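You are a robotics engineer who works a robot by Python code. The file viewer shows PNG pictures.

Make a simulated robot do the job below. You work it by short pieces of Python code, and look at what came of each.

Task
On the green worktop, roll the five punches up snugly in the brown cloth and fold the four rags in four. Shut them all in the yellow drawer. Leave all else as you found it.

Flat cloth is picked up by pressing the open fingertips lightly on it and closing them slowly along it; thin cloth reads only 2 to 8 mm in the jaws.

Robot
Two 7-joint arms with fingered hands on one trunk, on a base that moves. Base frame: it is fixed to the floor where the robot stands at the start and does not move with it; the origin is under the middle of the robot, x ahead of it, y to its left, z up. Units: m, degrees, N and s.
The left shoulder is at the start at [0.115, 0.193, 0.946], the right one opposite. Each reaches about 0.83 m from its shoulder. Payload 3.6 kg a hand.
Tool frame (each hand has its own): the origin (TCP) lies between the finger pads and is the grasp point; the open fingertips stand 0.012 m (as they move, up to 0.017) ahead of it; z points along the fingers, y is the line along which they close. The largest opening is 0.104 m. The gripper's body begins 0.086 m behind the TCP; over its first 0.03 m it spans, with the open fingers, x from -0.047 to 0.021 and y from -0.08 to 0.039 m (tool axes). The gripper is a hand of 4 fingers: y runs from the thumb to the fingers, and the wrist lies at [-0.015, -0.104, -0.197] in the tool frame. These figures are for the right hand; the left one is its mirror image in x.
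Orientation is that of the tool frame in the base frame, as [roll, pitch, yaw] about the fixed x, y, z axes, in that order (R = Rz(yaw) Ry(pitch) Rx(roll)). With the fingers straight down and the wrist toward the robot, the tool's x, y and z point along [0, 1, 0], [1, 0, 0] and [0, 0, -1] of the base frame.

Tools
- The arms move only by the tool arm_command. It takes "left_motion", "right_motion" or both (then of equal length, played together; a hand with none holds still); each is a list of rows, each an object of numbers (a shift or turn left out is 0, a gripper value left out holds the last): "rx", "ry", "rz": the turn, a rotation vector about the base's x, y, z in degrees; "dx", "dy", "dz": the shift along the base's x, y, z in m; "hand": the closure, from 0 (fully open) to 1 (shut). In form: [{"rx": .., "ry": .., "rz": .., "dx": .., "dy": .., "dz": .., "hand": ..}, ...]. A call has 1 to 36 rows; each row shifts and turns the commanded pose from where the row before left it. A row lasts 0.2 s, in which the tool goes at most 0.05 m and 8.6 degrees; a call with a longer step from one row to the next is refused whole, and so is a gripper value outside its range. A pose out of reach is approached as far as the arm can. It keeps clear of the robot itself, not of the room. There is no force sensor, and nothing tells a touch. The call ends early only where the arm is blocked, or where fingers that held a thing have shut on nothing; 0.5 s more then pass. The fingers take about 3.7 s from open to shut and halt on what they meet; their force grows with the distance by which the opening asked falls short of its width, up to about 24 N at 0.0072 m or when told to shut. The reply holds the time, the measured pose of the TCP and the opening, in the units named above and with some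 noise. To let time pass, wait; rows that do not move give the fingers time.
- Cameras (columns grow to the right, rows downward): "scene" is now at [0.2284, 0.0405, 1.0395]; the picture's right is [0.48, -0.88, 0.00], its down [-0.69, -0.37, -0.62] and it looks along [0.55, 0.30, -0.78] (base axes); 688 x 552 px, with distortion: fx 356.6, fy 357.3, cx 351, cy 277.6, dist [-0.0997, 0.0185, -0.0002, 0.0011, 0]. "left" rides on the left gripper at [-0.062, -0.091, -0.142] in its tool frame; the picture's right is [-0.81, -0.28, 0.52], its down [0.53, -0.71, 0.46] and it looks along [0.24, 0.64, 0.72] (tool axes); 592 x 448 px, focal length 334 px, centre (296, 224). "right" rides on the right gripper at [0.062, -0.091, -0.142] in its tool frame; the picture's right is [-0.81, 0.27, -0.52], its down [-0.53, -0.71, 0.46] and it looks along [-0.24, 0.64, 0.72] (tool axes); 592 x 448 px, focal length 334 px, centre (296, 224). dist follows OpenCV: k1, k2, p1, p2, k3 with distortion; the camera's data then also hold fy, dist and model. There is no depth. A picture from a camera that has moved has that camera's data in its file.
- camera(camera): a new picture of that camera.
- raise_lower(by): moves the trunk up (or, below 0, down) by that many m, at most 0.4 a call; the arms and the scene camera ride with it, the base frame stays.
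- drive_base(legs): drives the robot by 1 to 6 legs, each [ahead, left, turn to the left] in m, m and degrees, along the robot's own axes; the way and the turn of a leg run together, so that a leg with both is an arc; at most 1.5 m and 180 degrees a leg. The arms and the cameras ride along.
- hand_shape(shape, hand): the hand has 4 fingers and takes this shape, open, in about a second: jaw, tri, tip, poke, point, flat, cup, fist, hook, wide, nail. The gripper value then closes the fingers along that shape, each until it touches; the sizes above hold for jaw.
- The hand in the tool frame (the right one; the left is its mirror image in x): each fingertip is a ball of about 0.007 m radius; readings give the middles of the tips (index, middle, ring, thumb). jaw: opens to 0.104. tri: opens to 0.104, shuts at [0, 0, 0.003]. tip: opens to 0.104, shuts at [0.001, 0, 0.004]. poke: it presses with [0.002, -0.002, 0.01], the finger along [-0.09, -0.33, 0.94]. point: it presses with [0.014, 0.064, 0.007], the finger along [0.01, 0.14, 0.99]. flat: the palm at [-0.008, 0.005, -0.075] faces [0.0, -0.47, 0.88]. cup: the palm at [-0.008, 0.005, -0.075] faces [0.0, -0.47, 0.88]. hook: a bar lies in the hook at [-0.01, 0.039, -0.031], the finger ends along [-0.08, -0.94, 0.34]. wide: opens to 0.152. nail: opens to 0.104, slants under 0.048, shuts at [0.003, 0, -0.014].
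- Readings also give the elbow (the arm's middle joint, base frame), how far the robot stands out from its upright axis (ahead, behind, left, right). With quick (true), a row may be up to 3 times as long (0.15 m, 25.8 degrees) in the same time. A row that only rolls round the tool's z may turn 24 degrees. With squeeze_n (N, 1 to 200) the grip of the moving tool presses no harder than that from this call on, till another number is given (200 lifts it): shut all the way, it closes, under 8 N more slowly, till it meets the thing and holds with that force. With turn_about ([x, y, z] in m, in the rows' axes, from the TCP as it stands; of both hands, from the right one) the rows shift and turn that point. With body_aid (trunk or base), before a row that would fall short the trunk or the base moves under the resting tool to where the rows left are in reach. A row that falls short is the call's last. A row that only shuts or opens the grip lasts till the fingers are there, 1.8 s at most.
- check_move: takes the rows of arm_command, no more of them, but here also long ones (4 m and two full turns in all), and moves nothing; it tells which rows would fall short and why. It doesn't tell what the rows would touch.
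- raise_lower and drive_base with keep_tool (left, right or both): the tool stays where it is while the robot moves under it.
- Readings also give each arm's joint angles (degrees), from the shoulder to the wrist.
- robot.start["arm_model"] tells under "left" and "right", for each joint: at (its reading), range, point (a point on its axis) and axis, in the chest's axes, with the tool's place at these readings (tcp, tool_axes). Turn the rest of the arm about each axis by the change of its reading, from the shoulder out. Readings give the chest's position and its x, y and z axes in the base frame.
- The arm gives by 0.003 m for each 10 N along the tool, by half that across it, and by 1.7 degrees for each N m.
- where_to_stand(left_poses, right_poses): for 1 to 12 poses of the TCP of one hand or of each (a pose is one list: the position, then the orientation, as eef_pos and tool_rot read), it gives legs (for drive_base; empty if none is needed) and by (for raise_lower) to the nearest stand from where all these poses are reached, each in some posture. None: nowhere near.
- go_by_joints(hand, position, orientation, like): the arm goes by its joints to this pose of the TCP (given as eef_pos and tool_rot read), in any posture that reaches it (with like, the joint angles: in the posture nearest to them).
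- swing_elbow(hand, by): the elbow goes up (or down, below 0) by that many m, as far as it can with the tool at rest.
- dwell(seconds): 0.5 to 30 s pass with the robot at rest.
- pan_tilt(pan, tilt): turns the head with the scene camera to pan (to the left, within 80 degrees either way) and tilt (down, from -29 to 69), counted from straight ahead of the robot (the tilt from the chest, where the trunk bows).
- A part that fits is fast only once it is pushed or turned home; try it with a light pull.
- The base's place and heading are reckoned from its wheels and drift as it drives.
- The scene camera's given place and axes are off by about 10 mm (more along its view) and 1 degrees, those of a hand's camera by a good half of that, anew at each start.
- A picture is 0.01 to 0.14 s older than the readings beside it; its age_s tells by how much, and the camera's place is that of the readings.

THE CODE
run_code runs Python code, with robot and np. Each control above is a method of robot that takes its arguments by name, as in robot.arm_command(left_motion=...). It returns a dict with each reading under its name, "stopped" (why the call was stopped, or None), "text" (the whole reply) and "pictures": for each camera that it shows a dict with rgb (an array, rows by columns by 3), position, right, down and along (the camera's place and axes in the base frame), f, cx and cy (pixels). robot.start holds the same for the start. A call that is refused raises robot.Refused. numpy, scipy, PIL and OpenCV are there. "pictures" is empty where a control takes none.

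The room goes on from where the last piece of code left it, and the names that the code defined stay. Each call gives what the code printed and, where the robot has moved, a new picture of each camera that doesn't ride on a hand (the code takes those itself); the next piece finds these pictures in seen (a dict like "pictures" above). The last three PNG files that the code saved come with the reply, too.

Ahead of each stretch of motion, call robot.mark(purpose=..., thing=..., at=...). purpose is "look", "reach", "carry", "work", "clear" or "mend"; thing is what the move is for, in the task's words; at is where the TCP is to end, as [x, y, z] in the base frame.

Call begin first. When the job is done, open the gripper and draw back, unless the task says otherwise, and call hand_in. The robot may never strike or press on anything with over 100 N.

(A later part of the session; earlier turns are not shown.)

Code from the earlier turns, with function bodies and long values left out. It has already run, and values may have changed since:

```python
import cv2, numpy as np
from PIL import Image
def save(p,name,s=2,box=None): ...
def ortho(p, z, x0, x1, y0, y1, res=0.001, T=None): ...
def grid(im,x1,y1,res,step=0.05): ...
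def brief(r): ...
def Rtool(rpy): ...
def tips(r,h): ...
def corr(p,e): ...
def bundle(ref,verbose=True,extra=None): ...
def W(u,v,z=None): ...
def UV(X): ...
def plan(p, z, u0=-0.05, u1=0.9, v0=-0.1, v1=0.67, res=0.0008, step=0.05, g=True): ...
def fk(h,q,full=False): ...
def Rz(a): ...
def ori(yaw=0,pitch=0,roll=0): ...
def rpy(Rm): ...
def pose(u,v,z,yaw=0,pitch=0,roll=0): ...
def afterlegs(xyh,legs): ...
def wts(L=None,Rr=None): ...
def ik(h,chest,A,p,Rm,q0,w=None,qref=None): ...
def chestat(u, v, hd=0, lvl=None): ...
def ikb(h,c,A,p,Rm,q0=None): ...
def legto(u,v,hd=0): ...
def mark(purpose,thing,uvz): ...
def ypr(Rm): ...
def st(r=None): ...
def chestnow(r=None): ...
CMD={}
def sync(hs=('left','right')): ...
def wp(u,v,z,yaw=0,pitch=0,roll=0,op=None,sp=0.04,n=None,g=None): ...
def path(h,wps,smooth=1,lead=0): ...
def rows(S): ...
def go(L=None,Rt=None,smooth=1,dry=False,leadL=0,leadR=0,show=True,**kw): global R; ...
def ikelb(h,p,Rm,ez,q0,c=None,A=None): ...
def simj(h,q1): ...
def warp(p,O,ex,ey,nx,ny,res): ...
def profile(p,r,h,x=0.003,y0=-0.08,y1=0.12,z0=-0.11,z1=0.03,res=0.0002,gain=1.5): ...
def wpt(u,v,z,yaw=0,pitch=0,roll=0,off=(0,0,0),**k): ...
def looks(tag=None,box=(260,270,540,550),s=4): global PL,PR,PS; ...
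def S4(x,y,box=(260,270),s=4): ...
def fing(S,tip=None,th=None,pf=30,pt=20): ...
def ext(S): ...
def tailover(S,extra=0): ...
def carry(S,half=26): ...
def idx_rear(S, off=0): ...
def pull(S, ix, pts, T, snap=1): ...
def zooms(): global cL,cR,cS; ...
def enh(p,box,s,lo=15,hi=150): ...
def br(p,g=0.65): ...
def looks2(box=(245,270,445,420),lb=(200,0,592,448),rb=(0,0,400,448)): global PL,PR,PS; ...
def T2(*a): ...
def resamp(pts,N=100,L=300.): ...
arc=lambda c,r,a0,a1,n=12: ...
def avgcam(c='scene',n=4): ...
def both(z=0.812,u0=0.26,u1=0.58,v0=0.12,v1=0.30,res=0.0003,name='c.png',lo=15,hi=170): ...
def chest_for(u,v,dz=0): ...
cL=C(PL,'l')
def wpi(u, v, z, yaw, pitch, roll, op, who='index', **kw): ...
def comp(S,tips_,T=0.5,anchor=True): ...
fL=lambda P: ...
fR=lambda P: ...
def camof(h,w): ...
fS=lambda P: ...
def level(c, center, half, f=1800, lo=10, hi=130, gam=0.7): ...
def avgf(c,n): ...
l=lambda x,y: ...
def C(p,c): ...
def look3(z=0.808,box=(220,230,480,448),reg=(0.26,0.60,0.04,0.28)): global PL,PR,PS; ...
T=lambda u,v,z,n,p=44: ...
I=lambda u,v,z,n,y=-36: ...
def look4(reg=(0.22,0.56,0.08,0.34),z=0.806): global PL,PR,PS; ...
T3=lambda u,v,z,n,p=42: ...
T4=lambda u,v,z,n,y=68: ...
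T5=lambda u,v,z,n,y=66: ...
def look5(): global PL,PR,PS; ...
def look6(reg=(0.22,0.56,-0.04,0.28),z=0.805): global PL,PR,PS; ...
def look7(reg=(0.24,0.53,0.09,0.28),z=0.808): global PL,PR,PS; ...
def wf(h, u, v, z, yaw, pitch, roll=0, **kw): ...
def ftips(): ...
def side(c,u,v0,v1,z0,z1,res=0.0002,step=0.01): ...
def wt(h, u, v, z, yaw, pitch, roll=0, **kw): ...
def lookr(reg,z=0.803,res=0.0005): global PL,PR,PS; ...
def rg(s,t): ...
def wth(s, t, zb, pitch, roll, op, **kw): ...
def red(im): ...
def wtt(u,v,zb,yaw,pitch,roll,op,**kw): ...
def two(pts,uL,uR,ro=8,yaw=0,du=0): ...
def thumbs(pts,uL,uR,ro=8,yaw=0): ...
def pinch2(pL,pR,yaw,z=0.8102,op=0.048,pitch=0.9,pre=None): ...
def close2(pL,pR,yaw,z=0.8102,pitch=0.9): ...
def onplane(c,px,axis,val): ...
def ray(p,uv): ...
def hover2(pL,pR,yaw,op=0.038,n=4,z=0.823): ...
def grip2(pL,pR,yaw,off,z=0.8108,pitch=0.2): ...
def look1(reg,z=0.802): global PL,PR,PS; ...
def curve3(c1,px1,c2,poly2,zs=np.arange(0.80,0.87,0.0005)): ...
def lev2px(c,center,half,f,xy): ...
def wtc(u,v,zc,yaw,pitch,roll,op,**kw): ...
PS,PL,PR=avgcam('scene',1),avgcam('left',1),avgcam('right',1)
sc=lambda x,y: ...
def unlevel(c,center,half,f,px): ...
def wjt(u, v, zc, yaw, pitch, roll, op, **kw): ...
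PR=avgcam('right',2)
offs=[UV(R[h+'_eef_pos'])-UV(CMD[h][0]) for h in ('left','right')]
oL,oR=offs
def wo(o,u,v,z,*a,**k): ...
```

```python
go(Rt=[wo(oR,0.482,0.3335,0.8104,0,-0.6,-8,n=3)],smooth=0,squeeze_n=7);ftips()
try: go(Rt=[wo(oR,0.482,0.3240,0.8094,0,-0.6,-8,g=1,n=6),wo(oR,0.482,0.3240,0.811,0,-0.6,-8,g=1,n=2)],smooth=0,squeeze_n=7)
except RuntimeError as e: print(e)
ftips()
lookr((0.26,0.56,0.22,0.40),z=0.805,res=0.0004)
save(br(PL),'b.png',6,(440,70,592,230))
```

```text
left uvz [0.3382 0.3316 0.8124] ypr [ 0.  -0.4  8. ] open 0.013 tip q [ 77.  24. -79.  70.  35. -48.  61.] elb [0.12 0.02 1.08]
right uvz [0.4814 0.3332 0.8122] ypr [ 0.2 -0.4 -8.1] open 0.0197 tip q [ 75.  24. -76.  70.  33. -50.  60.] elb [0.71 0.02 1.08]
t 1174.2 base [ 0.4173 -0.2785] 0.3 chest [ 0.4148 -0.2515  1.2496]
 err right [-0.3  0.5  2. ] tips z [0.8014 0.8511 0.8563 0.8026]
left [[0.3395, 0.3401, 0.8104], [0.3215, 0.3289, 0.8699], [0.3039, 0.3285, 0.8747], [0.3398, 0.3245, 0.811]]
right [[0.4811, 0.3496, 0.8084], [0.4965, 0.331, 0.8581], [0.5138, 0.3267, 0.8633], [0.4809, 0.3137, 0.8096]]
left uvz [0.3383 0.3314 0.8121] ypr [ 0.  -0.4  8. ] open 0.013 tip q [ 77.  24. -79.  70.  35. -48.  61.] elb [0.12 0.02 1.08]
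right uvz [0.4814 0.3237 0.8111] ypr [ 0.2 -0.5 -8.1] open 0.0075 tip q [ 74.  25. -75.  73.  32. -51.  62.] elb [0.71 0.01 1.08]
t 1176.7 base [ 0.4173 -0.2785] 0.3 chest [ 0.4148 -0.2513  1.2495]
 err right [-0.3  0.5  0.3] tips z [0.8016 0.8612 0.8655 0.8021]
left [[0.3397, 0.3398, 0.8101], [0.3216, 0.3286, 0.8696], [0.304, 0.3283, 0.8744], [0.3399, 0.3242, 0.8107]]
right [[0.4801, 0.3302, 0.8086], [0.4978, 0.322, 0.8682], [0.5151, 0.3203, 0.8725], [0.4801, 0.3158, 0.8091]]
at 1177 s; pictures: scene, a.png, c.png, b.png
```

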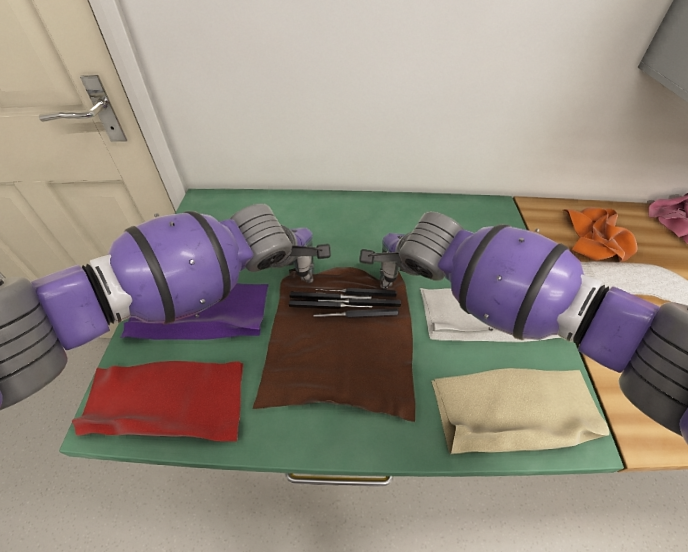

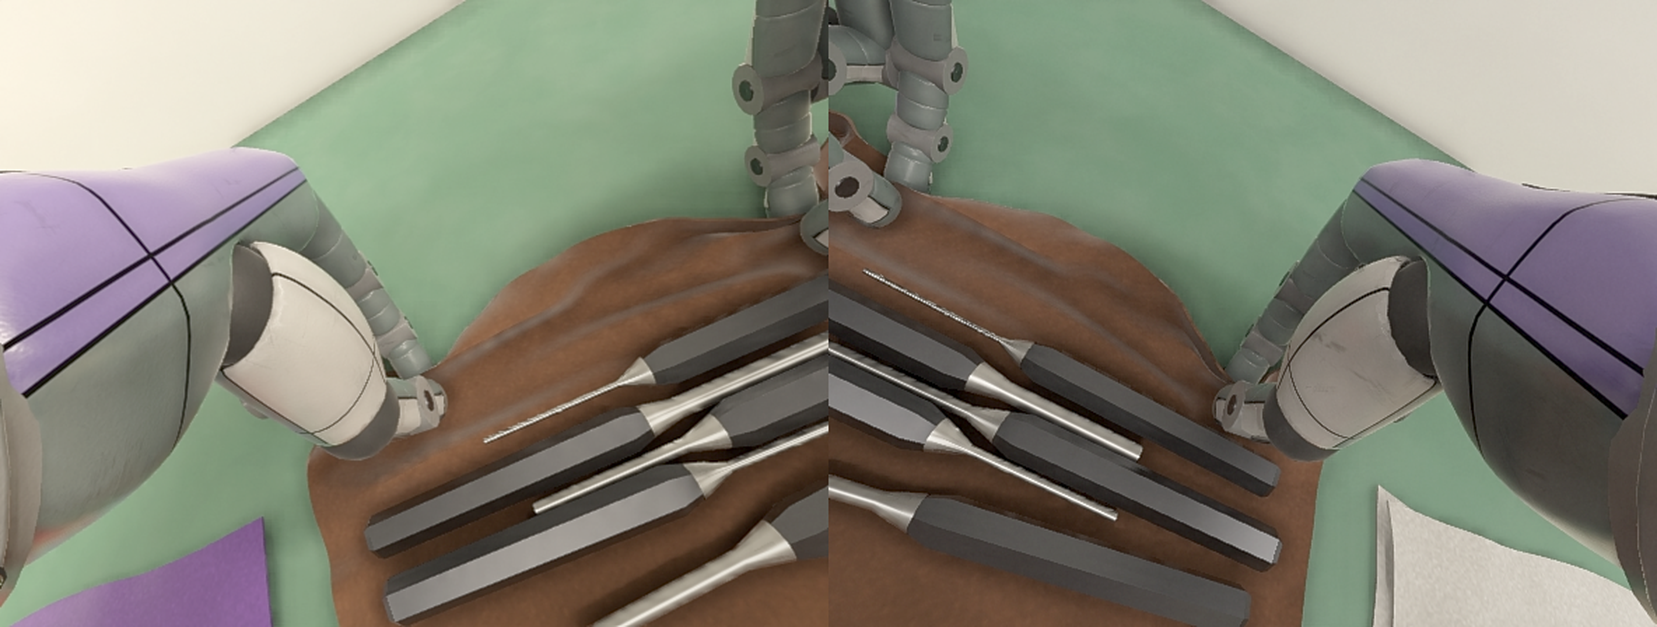

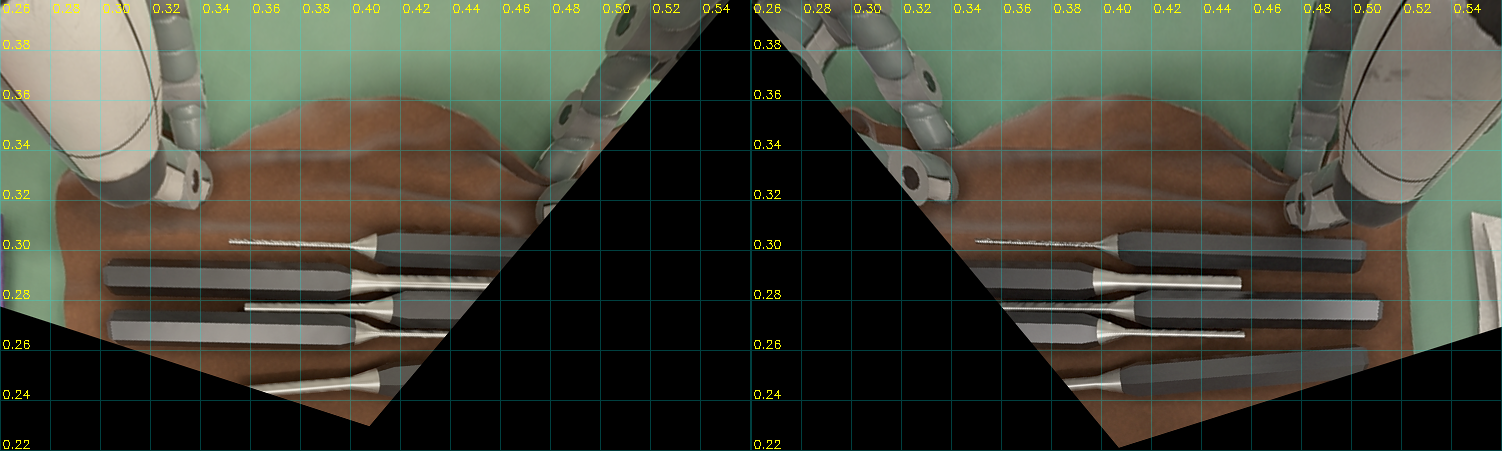

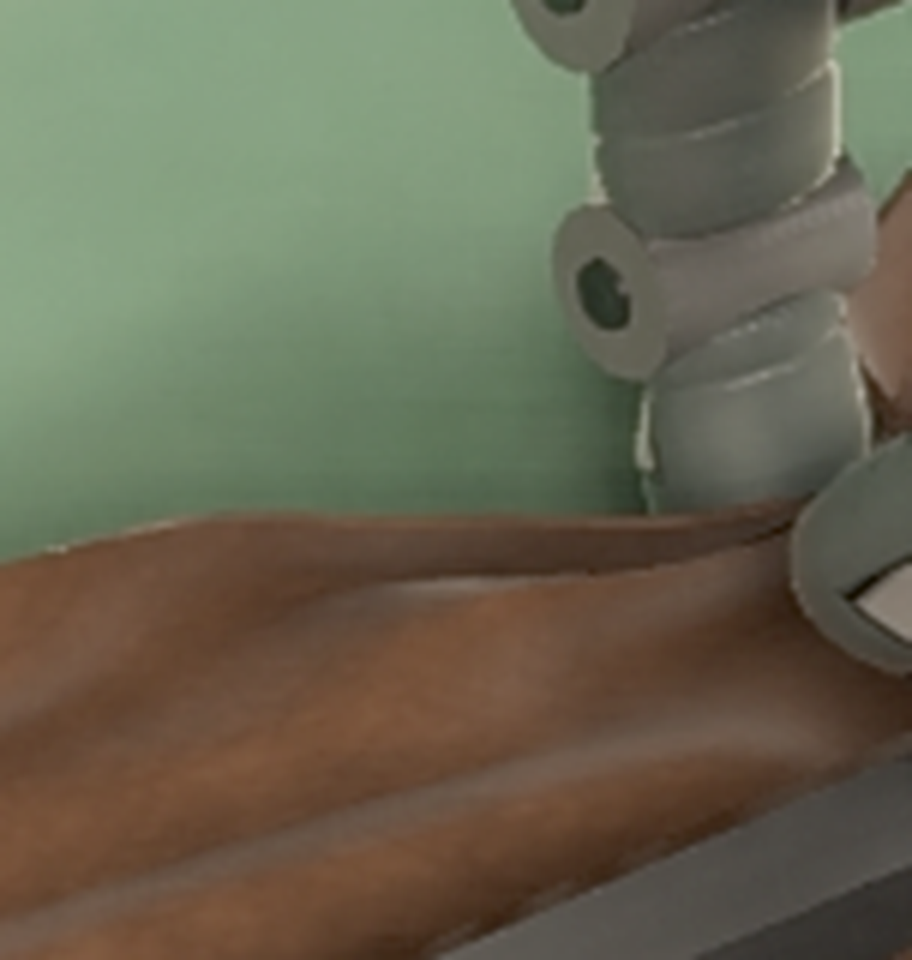

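```python
mark('work','brown cloth: first turn over the punches',(0.482,0.243,0.833))
pts=[(0.317,0.826,0.324,0.828,4),(0.303,0.835,0.305,0.843,10),(0.283,0.836,0.278,0.840,18),(0.262,0.835,0.250,0.835,24)]
go(L=[wp(0.338,p[2],p[3],0,p[4],8,n=3) for p in pts],Rt=[wp(0.482,p[0],p[1],0,p[4],-8,n=3) for p in pts],squeeze_n=10)
ftips()
lookr((0.26,0.56,0.16,0.36),z=0.812,res=0.0004)
```

```text
left uvz [0.3378 0.2498 0.8347] ypr [ 0.1 23.9  7.9] open 0.0072 tip q [ 60.  38. -77. 103. -16. -56.  92.] elb [ 0.05 -0.06  1.04]
right uvz [0.4821 0.2621 0.8349] ypr [ 0.1 23.9 -8.1] open 0.0038 tip q [ 57.  36. -73. 101. -15. -55.  88.] elb [ 0.77 -0.06  1.03]
t 1180.2 base [ 0.4173 -0.2785] 0.3 chest [ 0.4149 -0.251   1.2492]
 err left [-0.2 -0.2 -0.3] tips z [0.8277 0.879  0.8832 0.8227]
 err right [ 0.1  0.1 -0.1] tips z [0.8274 0.8792 0.8824 0.8229]
left [[0.3393, 0.2575, 0.8347], [0.3213, 0.2236, 0.886], [0.3037, 0.2212, 0.8902], [0.3391, 0.2437, 0.8297]]
right [[0.4802, 0.269, 0.8344], [0.4985, 0.237, 0.8862], [0.5158, 0.2337, 0.8894], [0.4807, 0.2557, 0.8299]]
at 1181 s; pictures: scene, a.png, b.png, c.png
```

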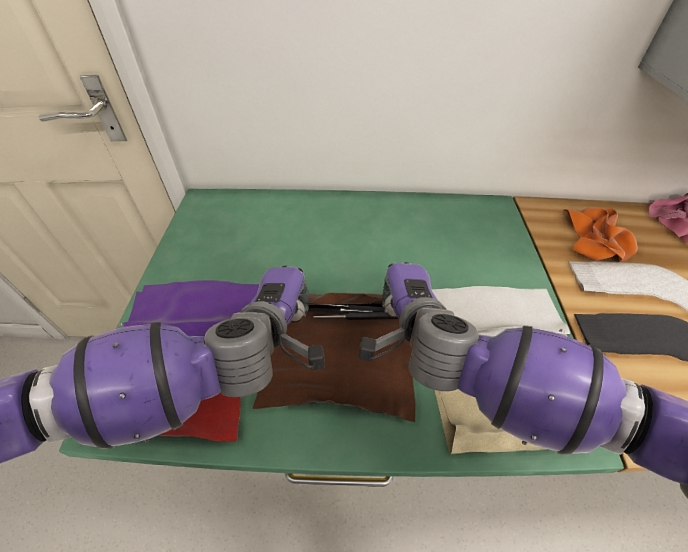

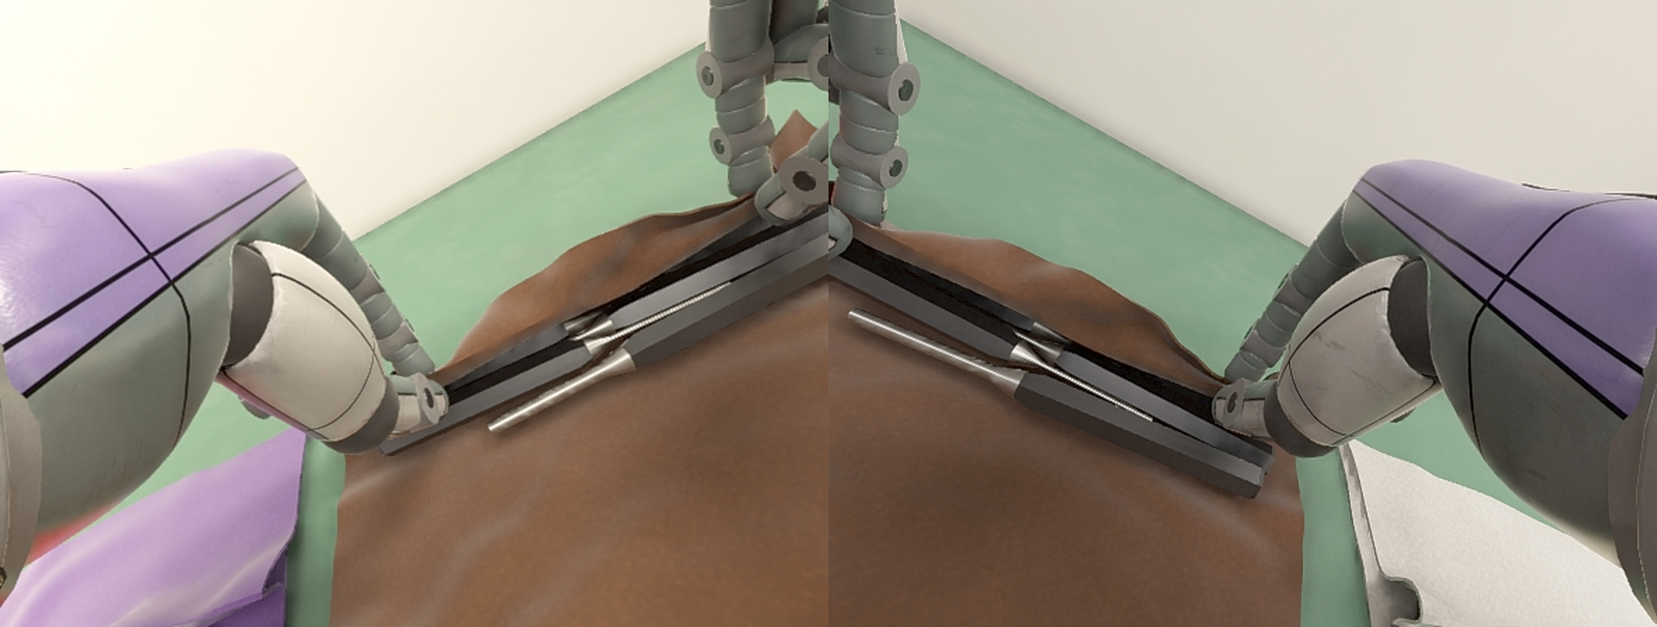

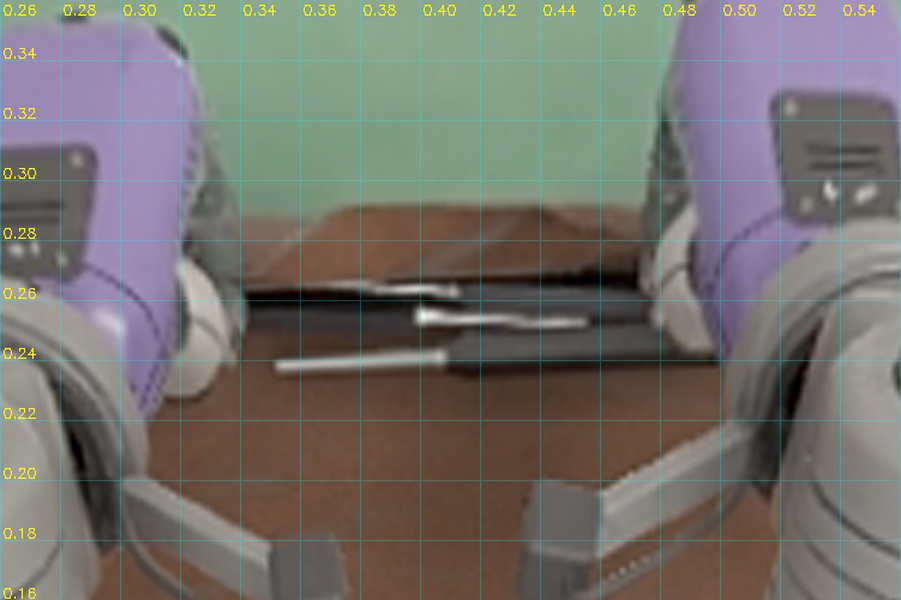

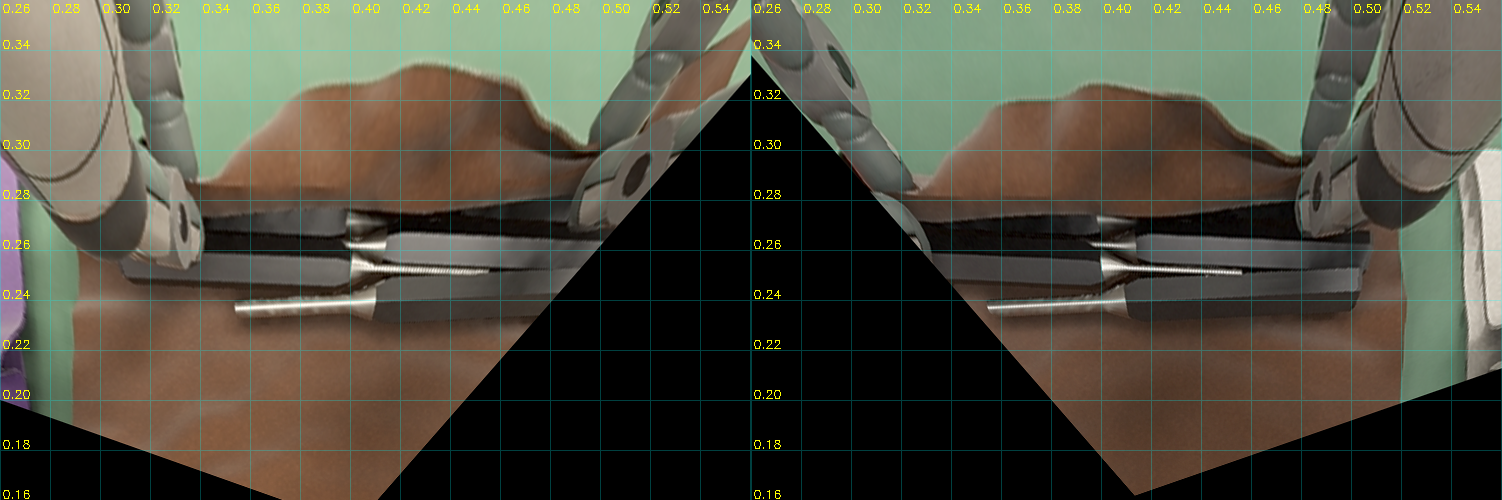

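```python
pts=[(0.247,0.835,0.234,0.833,31),(0.230,0.833,0.216,0.828,37)]
go(L=[wp(0.337,p[2],p[3],0,p[4],8,n=3) for p in pts],Rt=[wp(0.483,p[0],p[1],0,p[4],-8,n=3) for p in pts],squeeze_n=10)
ftips()
lookr((0.26,0.56,0.16,0.36),z=0.812,res=0.0004)
```

```text
left uvz [0.3372 0.2159 0.828 ] ypr [-0.  36.9  7.9] open 0.0072 tip q [ 49.  38. -77. 104. -44. -58. 104.] elb [ 0.05 -0.11  1.01]
right uvz [0.4828 0.23   0.8335] ypr [ 0.1 36.9 -8.1] open 0.0038 tip q [ 48.  37. -74. 103. -42. -57. 101.] elb [ 0.77 -0.1   1.01]
t 1182.8 base [ 0.4173 -0.2785] 0.3 chest [ 0.4148 -0.2508  1.249 ]
 err left [ 0.2 -0.1  0. ] tips z [0.8228 0.8651 0.8687 0.8147]
 err right [-0.2 -0.   0.5] tips z [0.8276 0.8708 0.8731 0.8201]
left [[0.3386, 0.2235, 0.8298], [0.3206, 0.1789, 0.8721], [0.303, 0.1757, 0.8757], [0.3385, 0.2111, 0.8217]]
right [[0.4809, 0.2368, 0.8346], [0.4993, 0.194, 0.8778], [0.5165, 0.19, 0.8801], [0.4814, 0.2249, 0.8271]]
at 1183 s; pictures: scene, a.png, b.png, c.png
```

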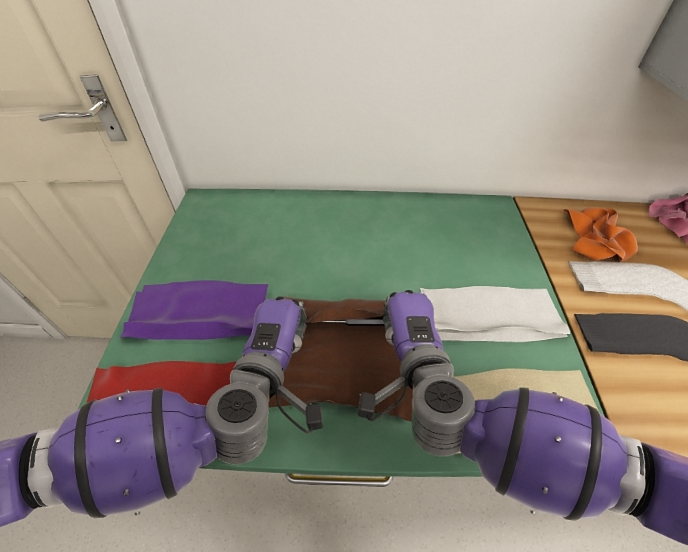

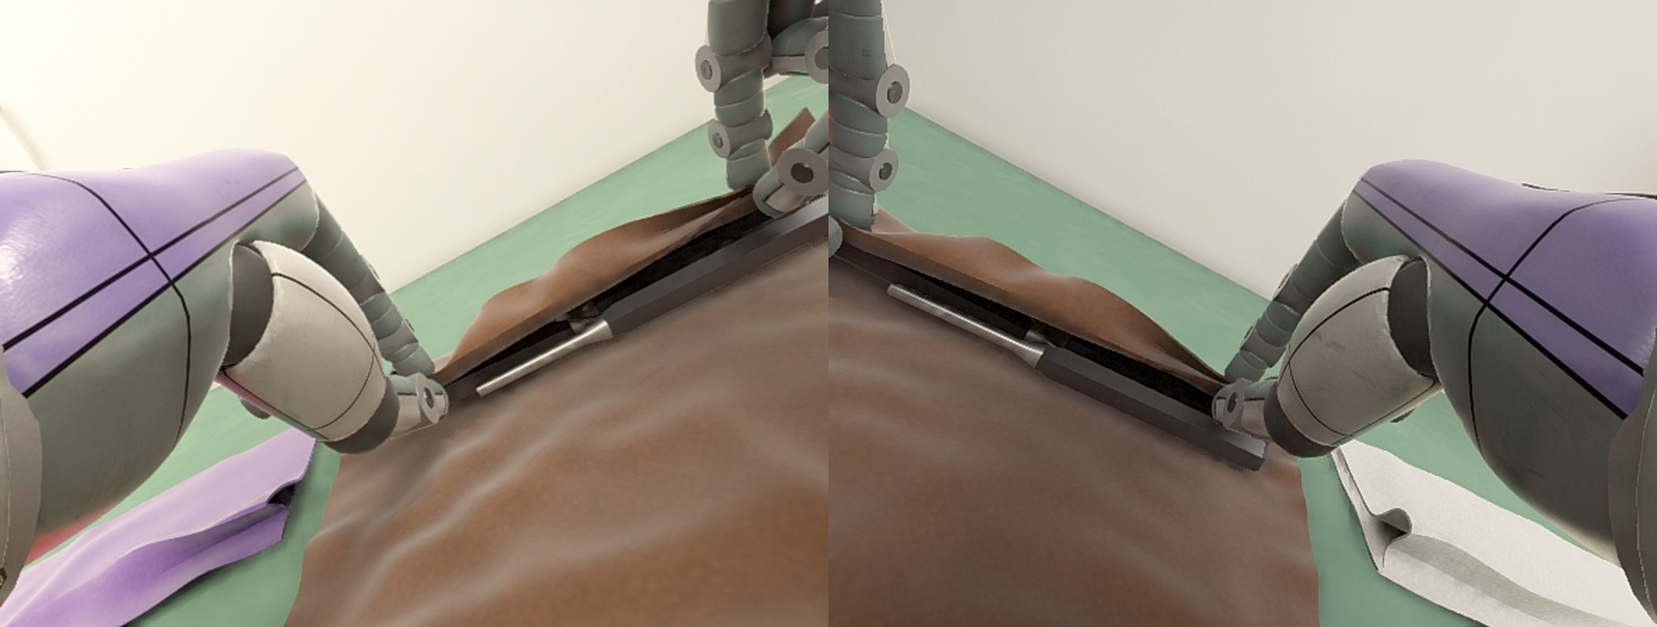

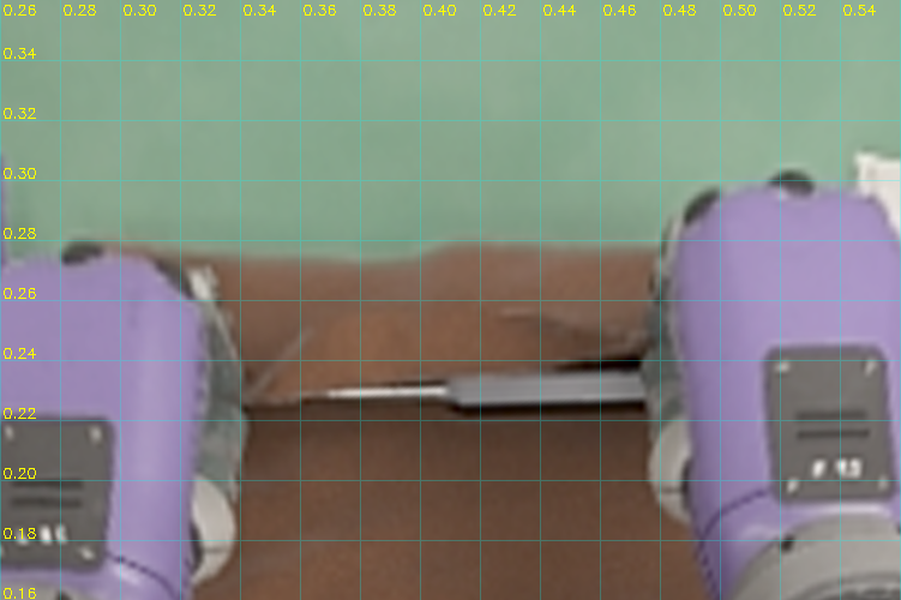

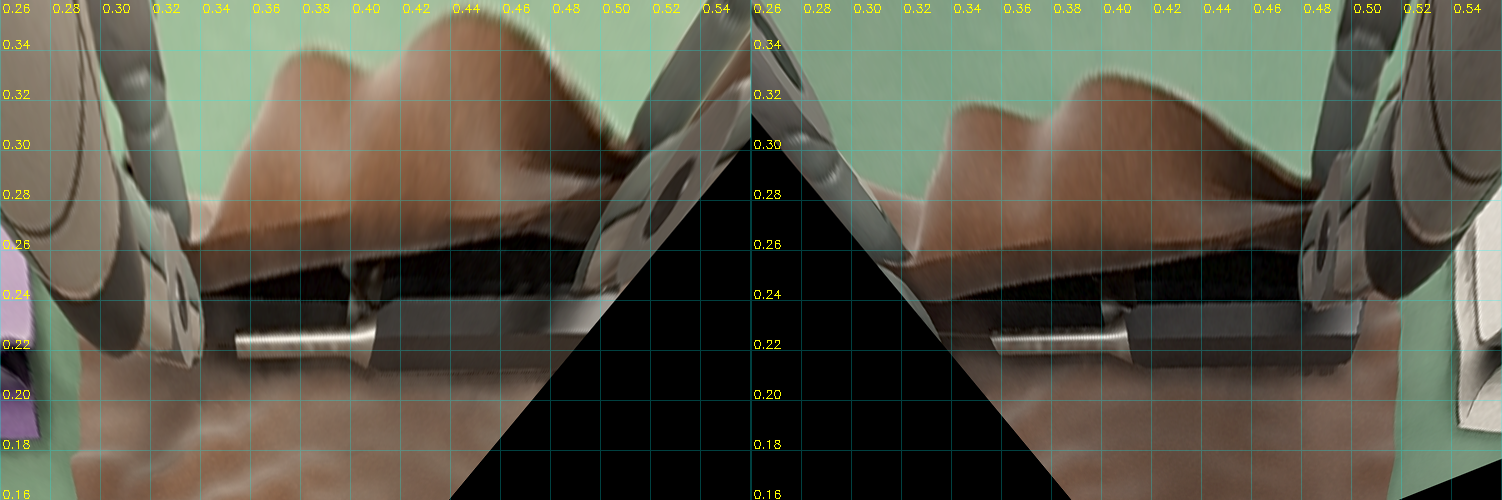

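```python
mark('clear','brown cloth hem',(0.49,0.19,0.87))
go(L=[wpi(0.338,0.2225,0.8298,0,30,8,0.02,n=5),wpi(0.338,0.208,0.829,0,24,8,0.022,n=3),wp(0.33,0.18,0.862,0,14,8,op=0.04,n=4)],
   Rt=[wpi(0.482,0.235,0.834,0,31,-8,0.02,n=5),wpi(0.482,0.216,0.831,0,24,-8,0.022,n=3),wp(0.49,0.185,0.862,0,14,-8,op=0.04,n=4)])
lookr((0.26,0.56,0.14,0.34),z=0.812,res=0.0004)
```

```text
left uvz [0.3296 0.1796 0.8621] ypr [ 0.1 14.   7.7] open 0.0389 tip q [ 59.  44. -75. 120.  -2. -68.  84.] elb [ 0.02 -0.08  1.06]
right uvz [0.4901 0.1858 0.8624] ypr [ 0.1 14.2 -8. ] open 0.0389 tip q [ 56.  43. -72. 120.  -2. -68.  82.] elb [ 0.8  -0.08  1.05]
t 1185.7 base [ 0.4173 -0.2785] 0.3 chest [ 0.4148 -0.251   1.2491]
 err left [-0.4 -0.4  0.1] tips z [0.8574 0.8978 0.9039 0.8458]
 err right [0.1 0.8 0.4] tips z [0.8579 0.8994 0.9043 0.8457]
at 1186 s; pictures: scene, a.png, b.png, c.png
```

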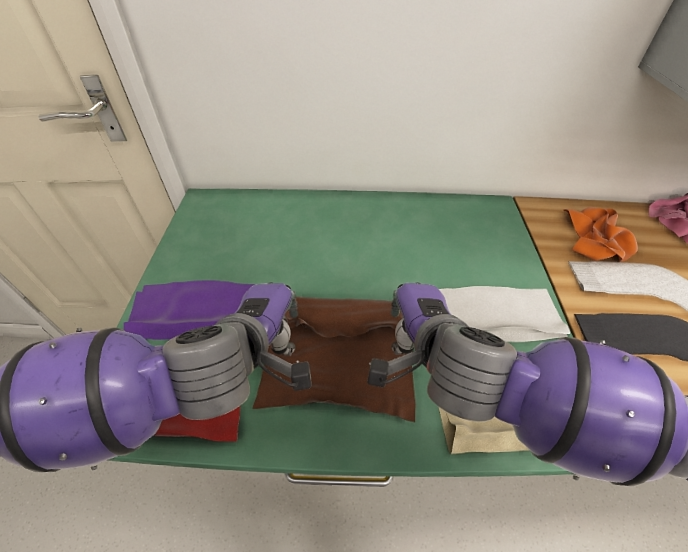

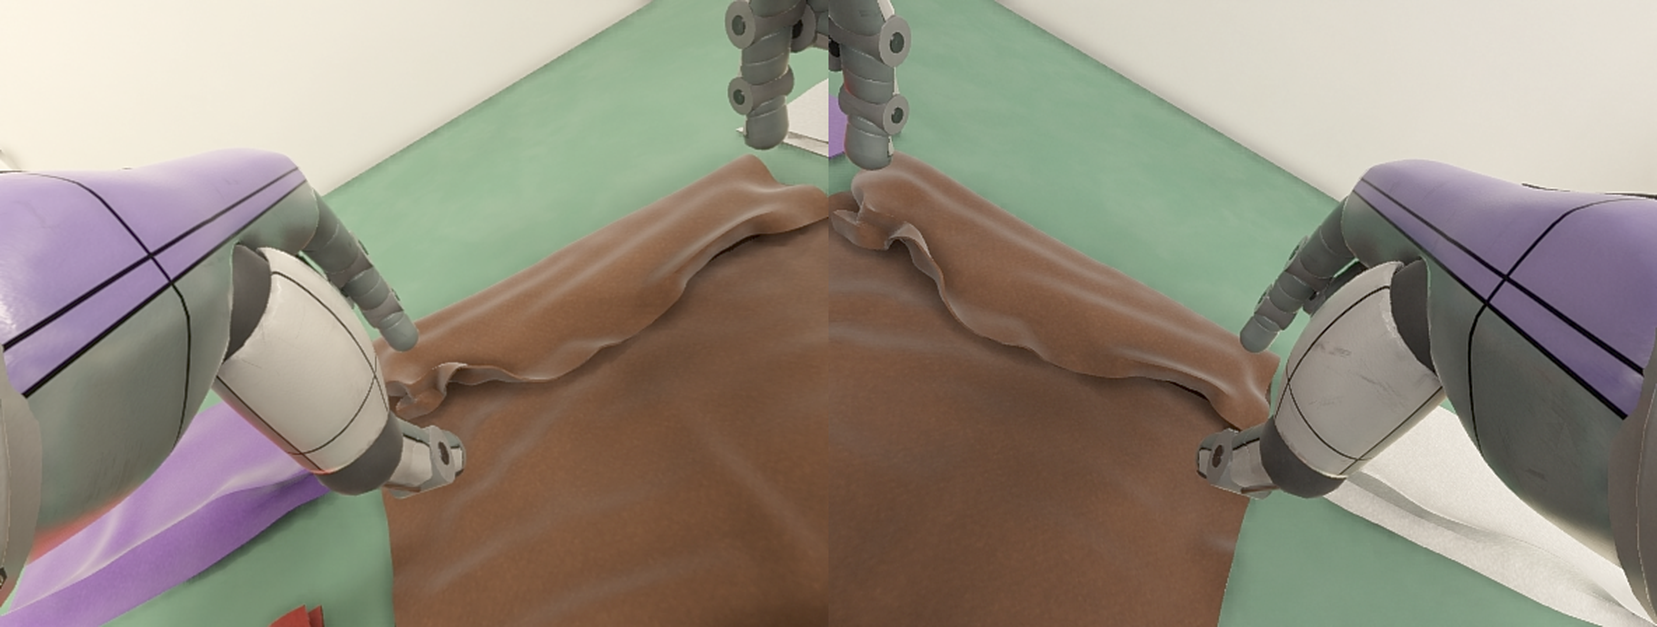

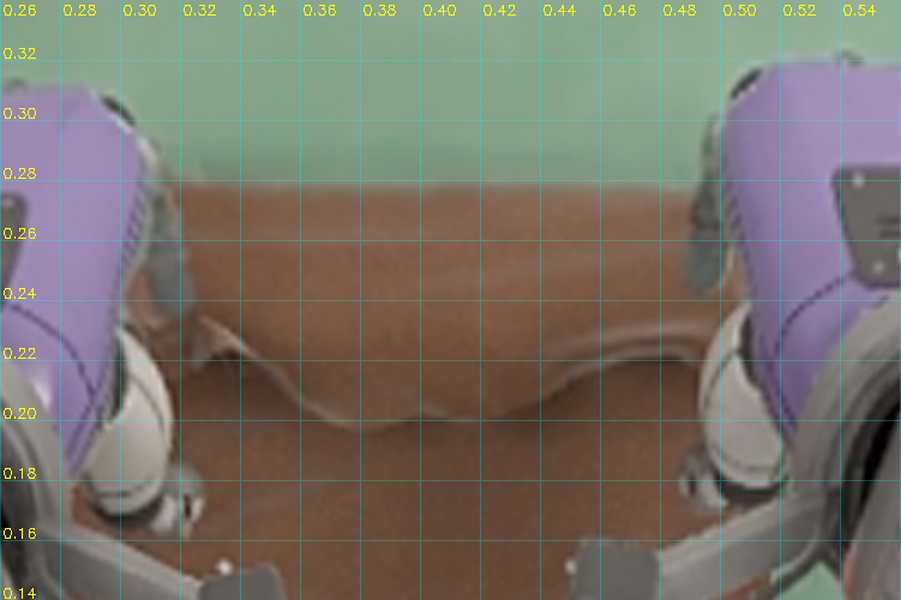

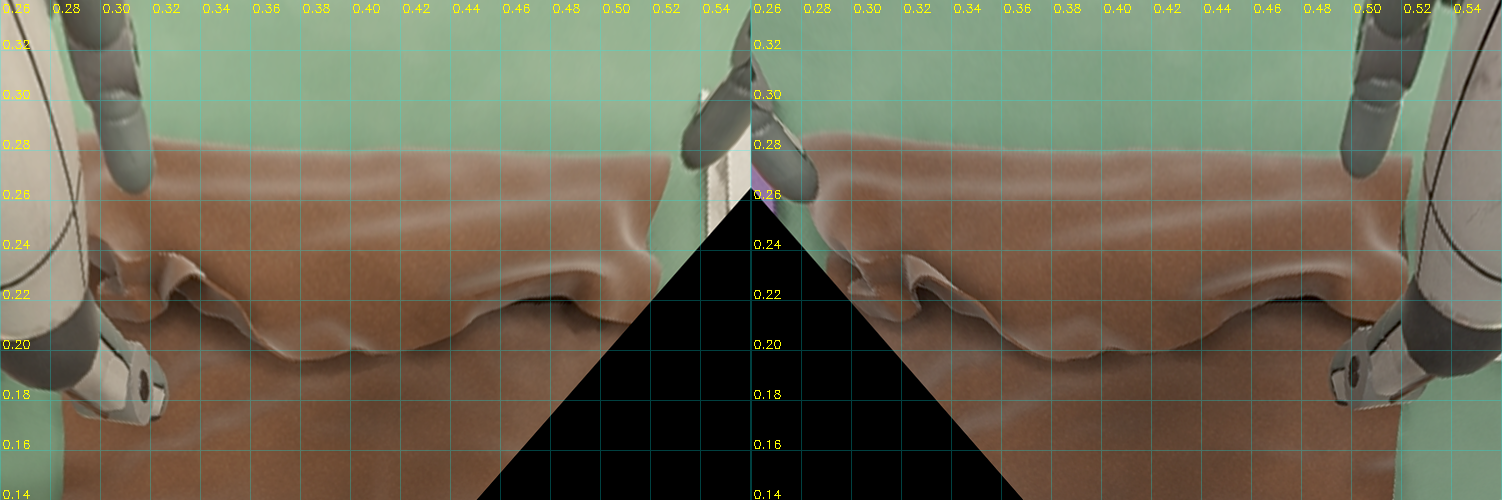

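```python
def wjf(h,u,v,zc,yaw,pitch,roll,op=0.104,**kw):
    # waypoint by the middle fingertip's centre, shape jaw
    w=wp(u,v,zc,yaw,pitch,roll,op=op,**kw);w['p']=w['p']-w['R']@np.array([-0.011 if h=='right' else 0.011,op/2+0.007,0.004]);return w
mark('work','brown cloth: tuck the hem under the punches',(0.39,0.155,0.822))
R=robot.hand_shape(shape='jaw',hand='right');sync(['right']);CMD['right'][2]=0
go(L=[wp(0.25,0.19,0.88,-25,6,8,n=4),wp(0.19,0.20,0.875,-50,0,8,op=0.06,n=5)],
   Rt=[wjf('right',0.47,0.215,0.868,0,4,-6,n=4),wjf('right',0.402,0.189,0.84,0,-6,-6,n=4),wjf('right',0.402,0.190,0.828,0,-6,-6,n=2)])
ftips()
lookr((0.26,0.56,0.14,0.34),z=0.812,res=0.0004)
```

```text
left uvz [0.1892 0.1998 0.8747] ypr [-49.9   0.    8. ] open 0.0577 tip q [ 88.  62. -91.  92. 105. -38. -31.] elb [-0.04 -0.08  1.17]
right uvz [0.3913 0.1312 0.8396] ypr [-0.2 -6.2 -5.9] open 0.1041 jaw q [ 60.  23. -73. 111.  16. -87.  78.] elb [ 0.7  -0.03  1.02]
t 1189.1 base [ 0.4173 -0.2785] 0.3 chest [ 0.415  -0.251   1.2492]
 err left [-0.8 -0.2 -0.3] tips z [0.864  0.9127 0.9195 0.8651]
 err right [-0.2 -0.7  0.3] tips z [0.8242 0.821  0.8236 0.8369]
left [[0.218, 0.2232, 0.871], [0.176, 0.2087, 0.9197], [0.1632, 0.2204, 0.9265], [0.1607, 0.1757, 0.8721]]
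right [[0.3853, 0.1892, 0.8312], [0.4022, 0.1886, 0.828], [0.4194, 0.1905, 0.8306], [0.3913, 0.0713, 0.8439]]
at 1189 s; pictures: scene, a.png, b.png, c.png
```

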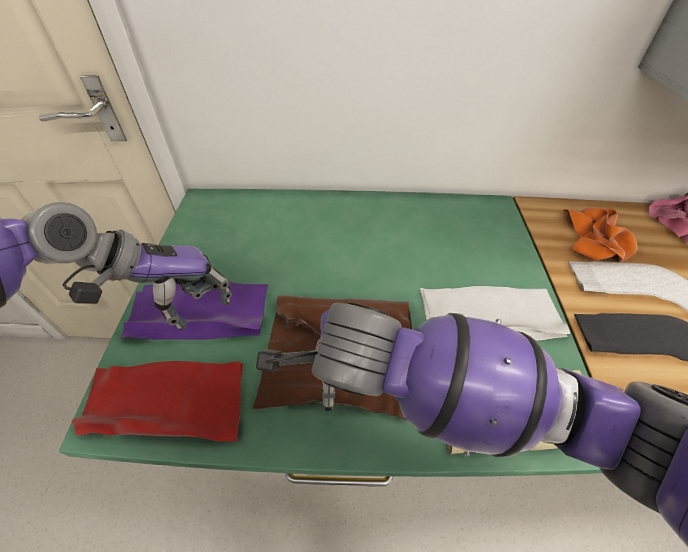

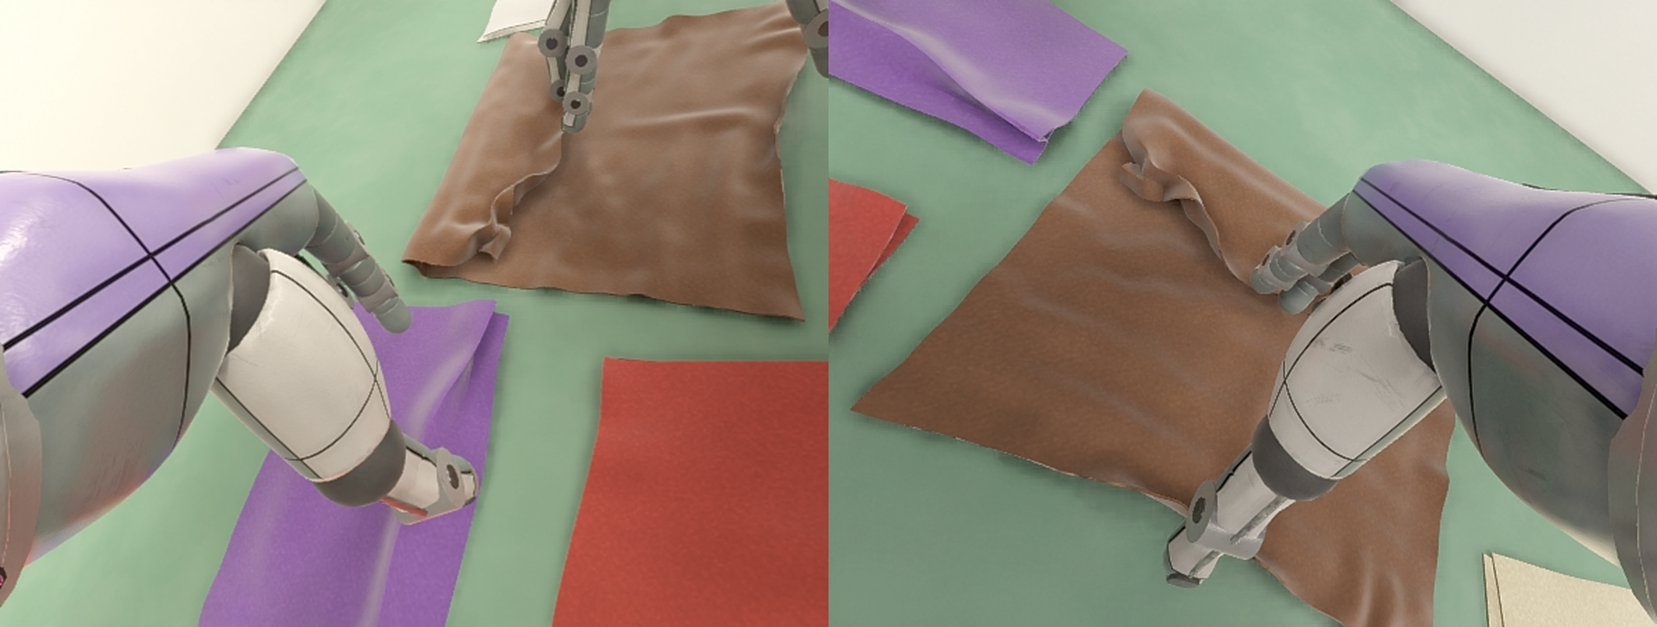

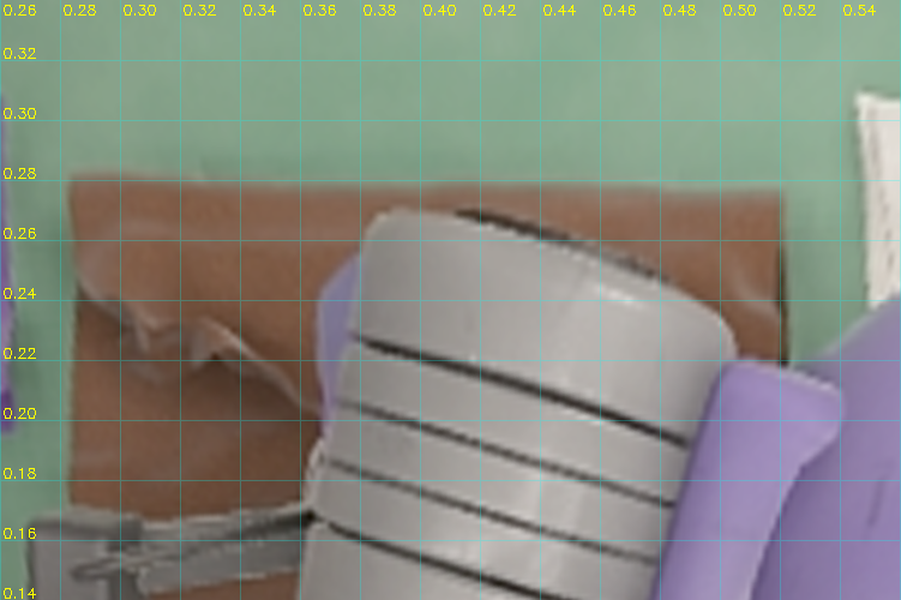

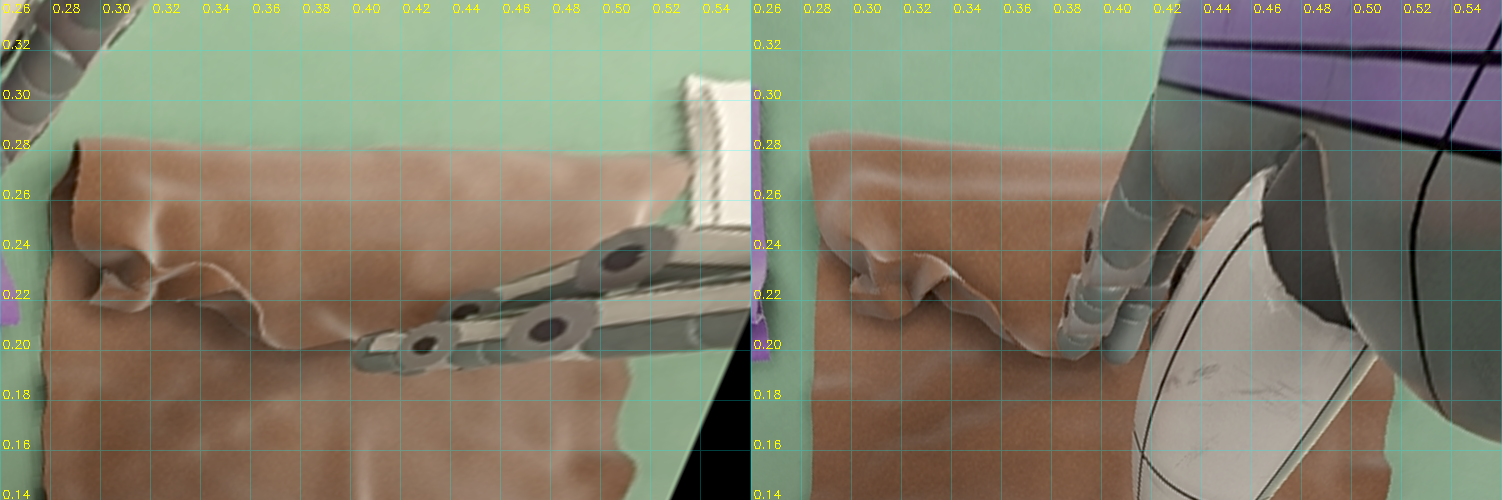

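```python
go(Rt=[wjf('right',0.399,0.1935,0.8165,0,-6,-5,n=3),wjf('right',0.399,0.203,0.8113,0,-6,-5,n=3),wjf('right',0.399,0.2215,0.811,0,-5,-5,n=5)],smooth=0)
ftips()
lookr((0.26,0.56,0.14,0.34),z=0.812,res=0.0004)
Image.fromarray(level(cL,W(0.39,0.23,0.812),(500,350),f=2400,lo=20,hi=190)).save('b.png')
```

```text
left uvz [0.1894 0.1998 0.8748] ypr [-49.9   0.    8. ] open 0.0577 tip q [ 88.  61. -91.  92. 105. -38. -31.] elb [-0.04 -0.08  1.17]
right uvz [0.3881 0.1625 0.8215] ypr [-0.  -5.2 -5.1] open 0.1041 jaw q [ 62.  21. -74. 103.  16. -82.  76.] elb [ 0.69 -0.03  1.02]
t 1191.7 base [ 0.4173 -0.2785] 0.3 chest [ 0.4148 -0.2512  1.2495]
 err right [-0.3 -0.6  0.4] tips z [0.8071 0.8041 0.8065 0.8178]
left [[0.2183, 0.2233, 0.8711], [0.1763, 0.2087, 0.9198], [0.1634, 0.2204, 0.9266], [0.1609, 0.1757, 0.8722]]
right [[0.382, 0.2207, 0.8141], [0.3989, 0.2202, 0.8111], [0.4154, 0.2208, 0.8135], [0.3883, 0.1026, 0.8248]]
at 1192 s; pictures: scene, a.png, c.png, b.png
```

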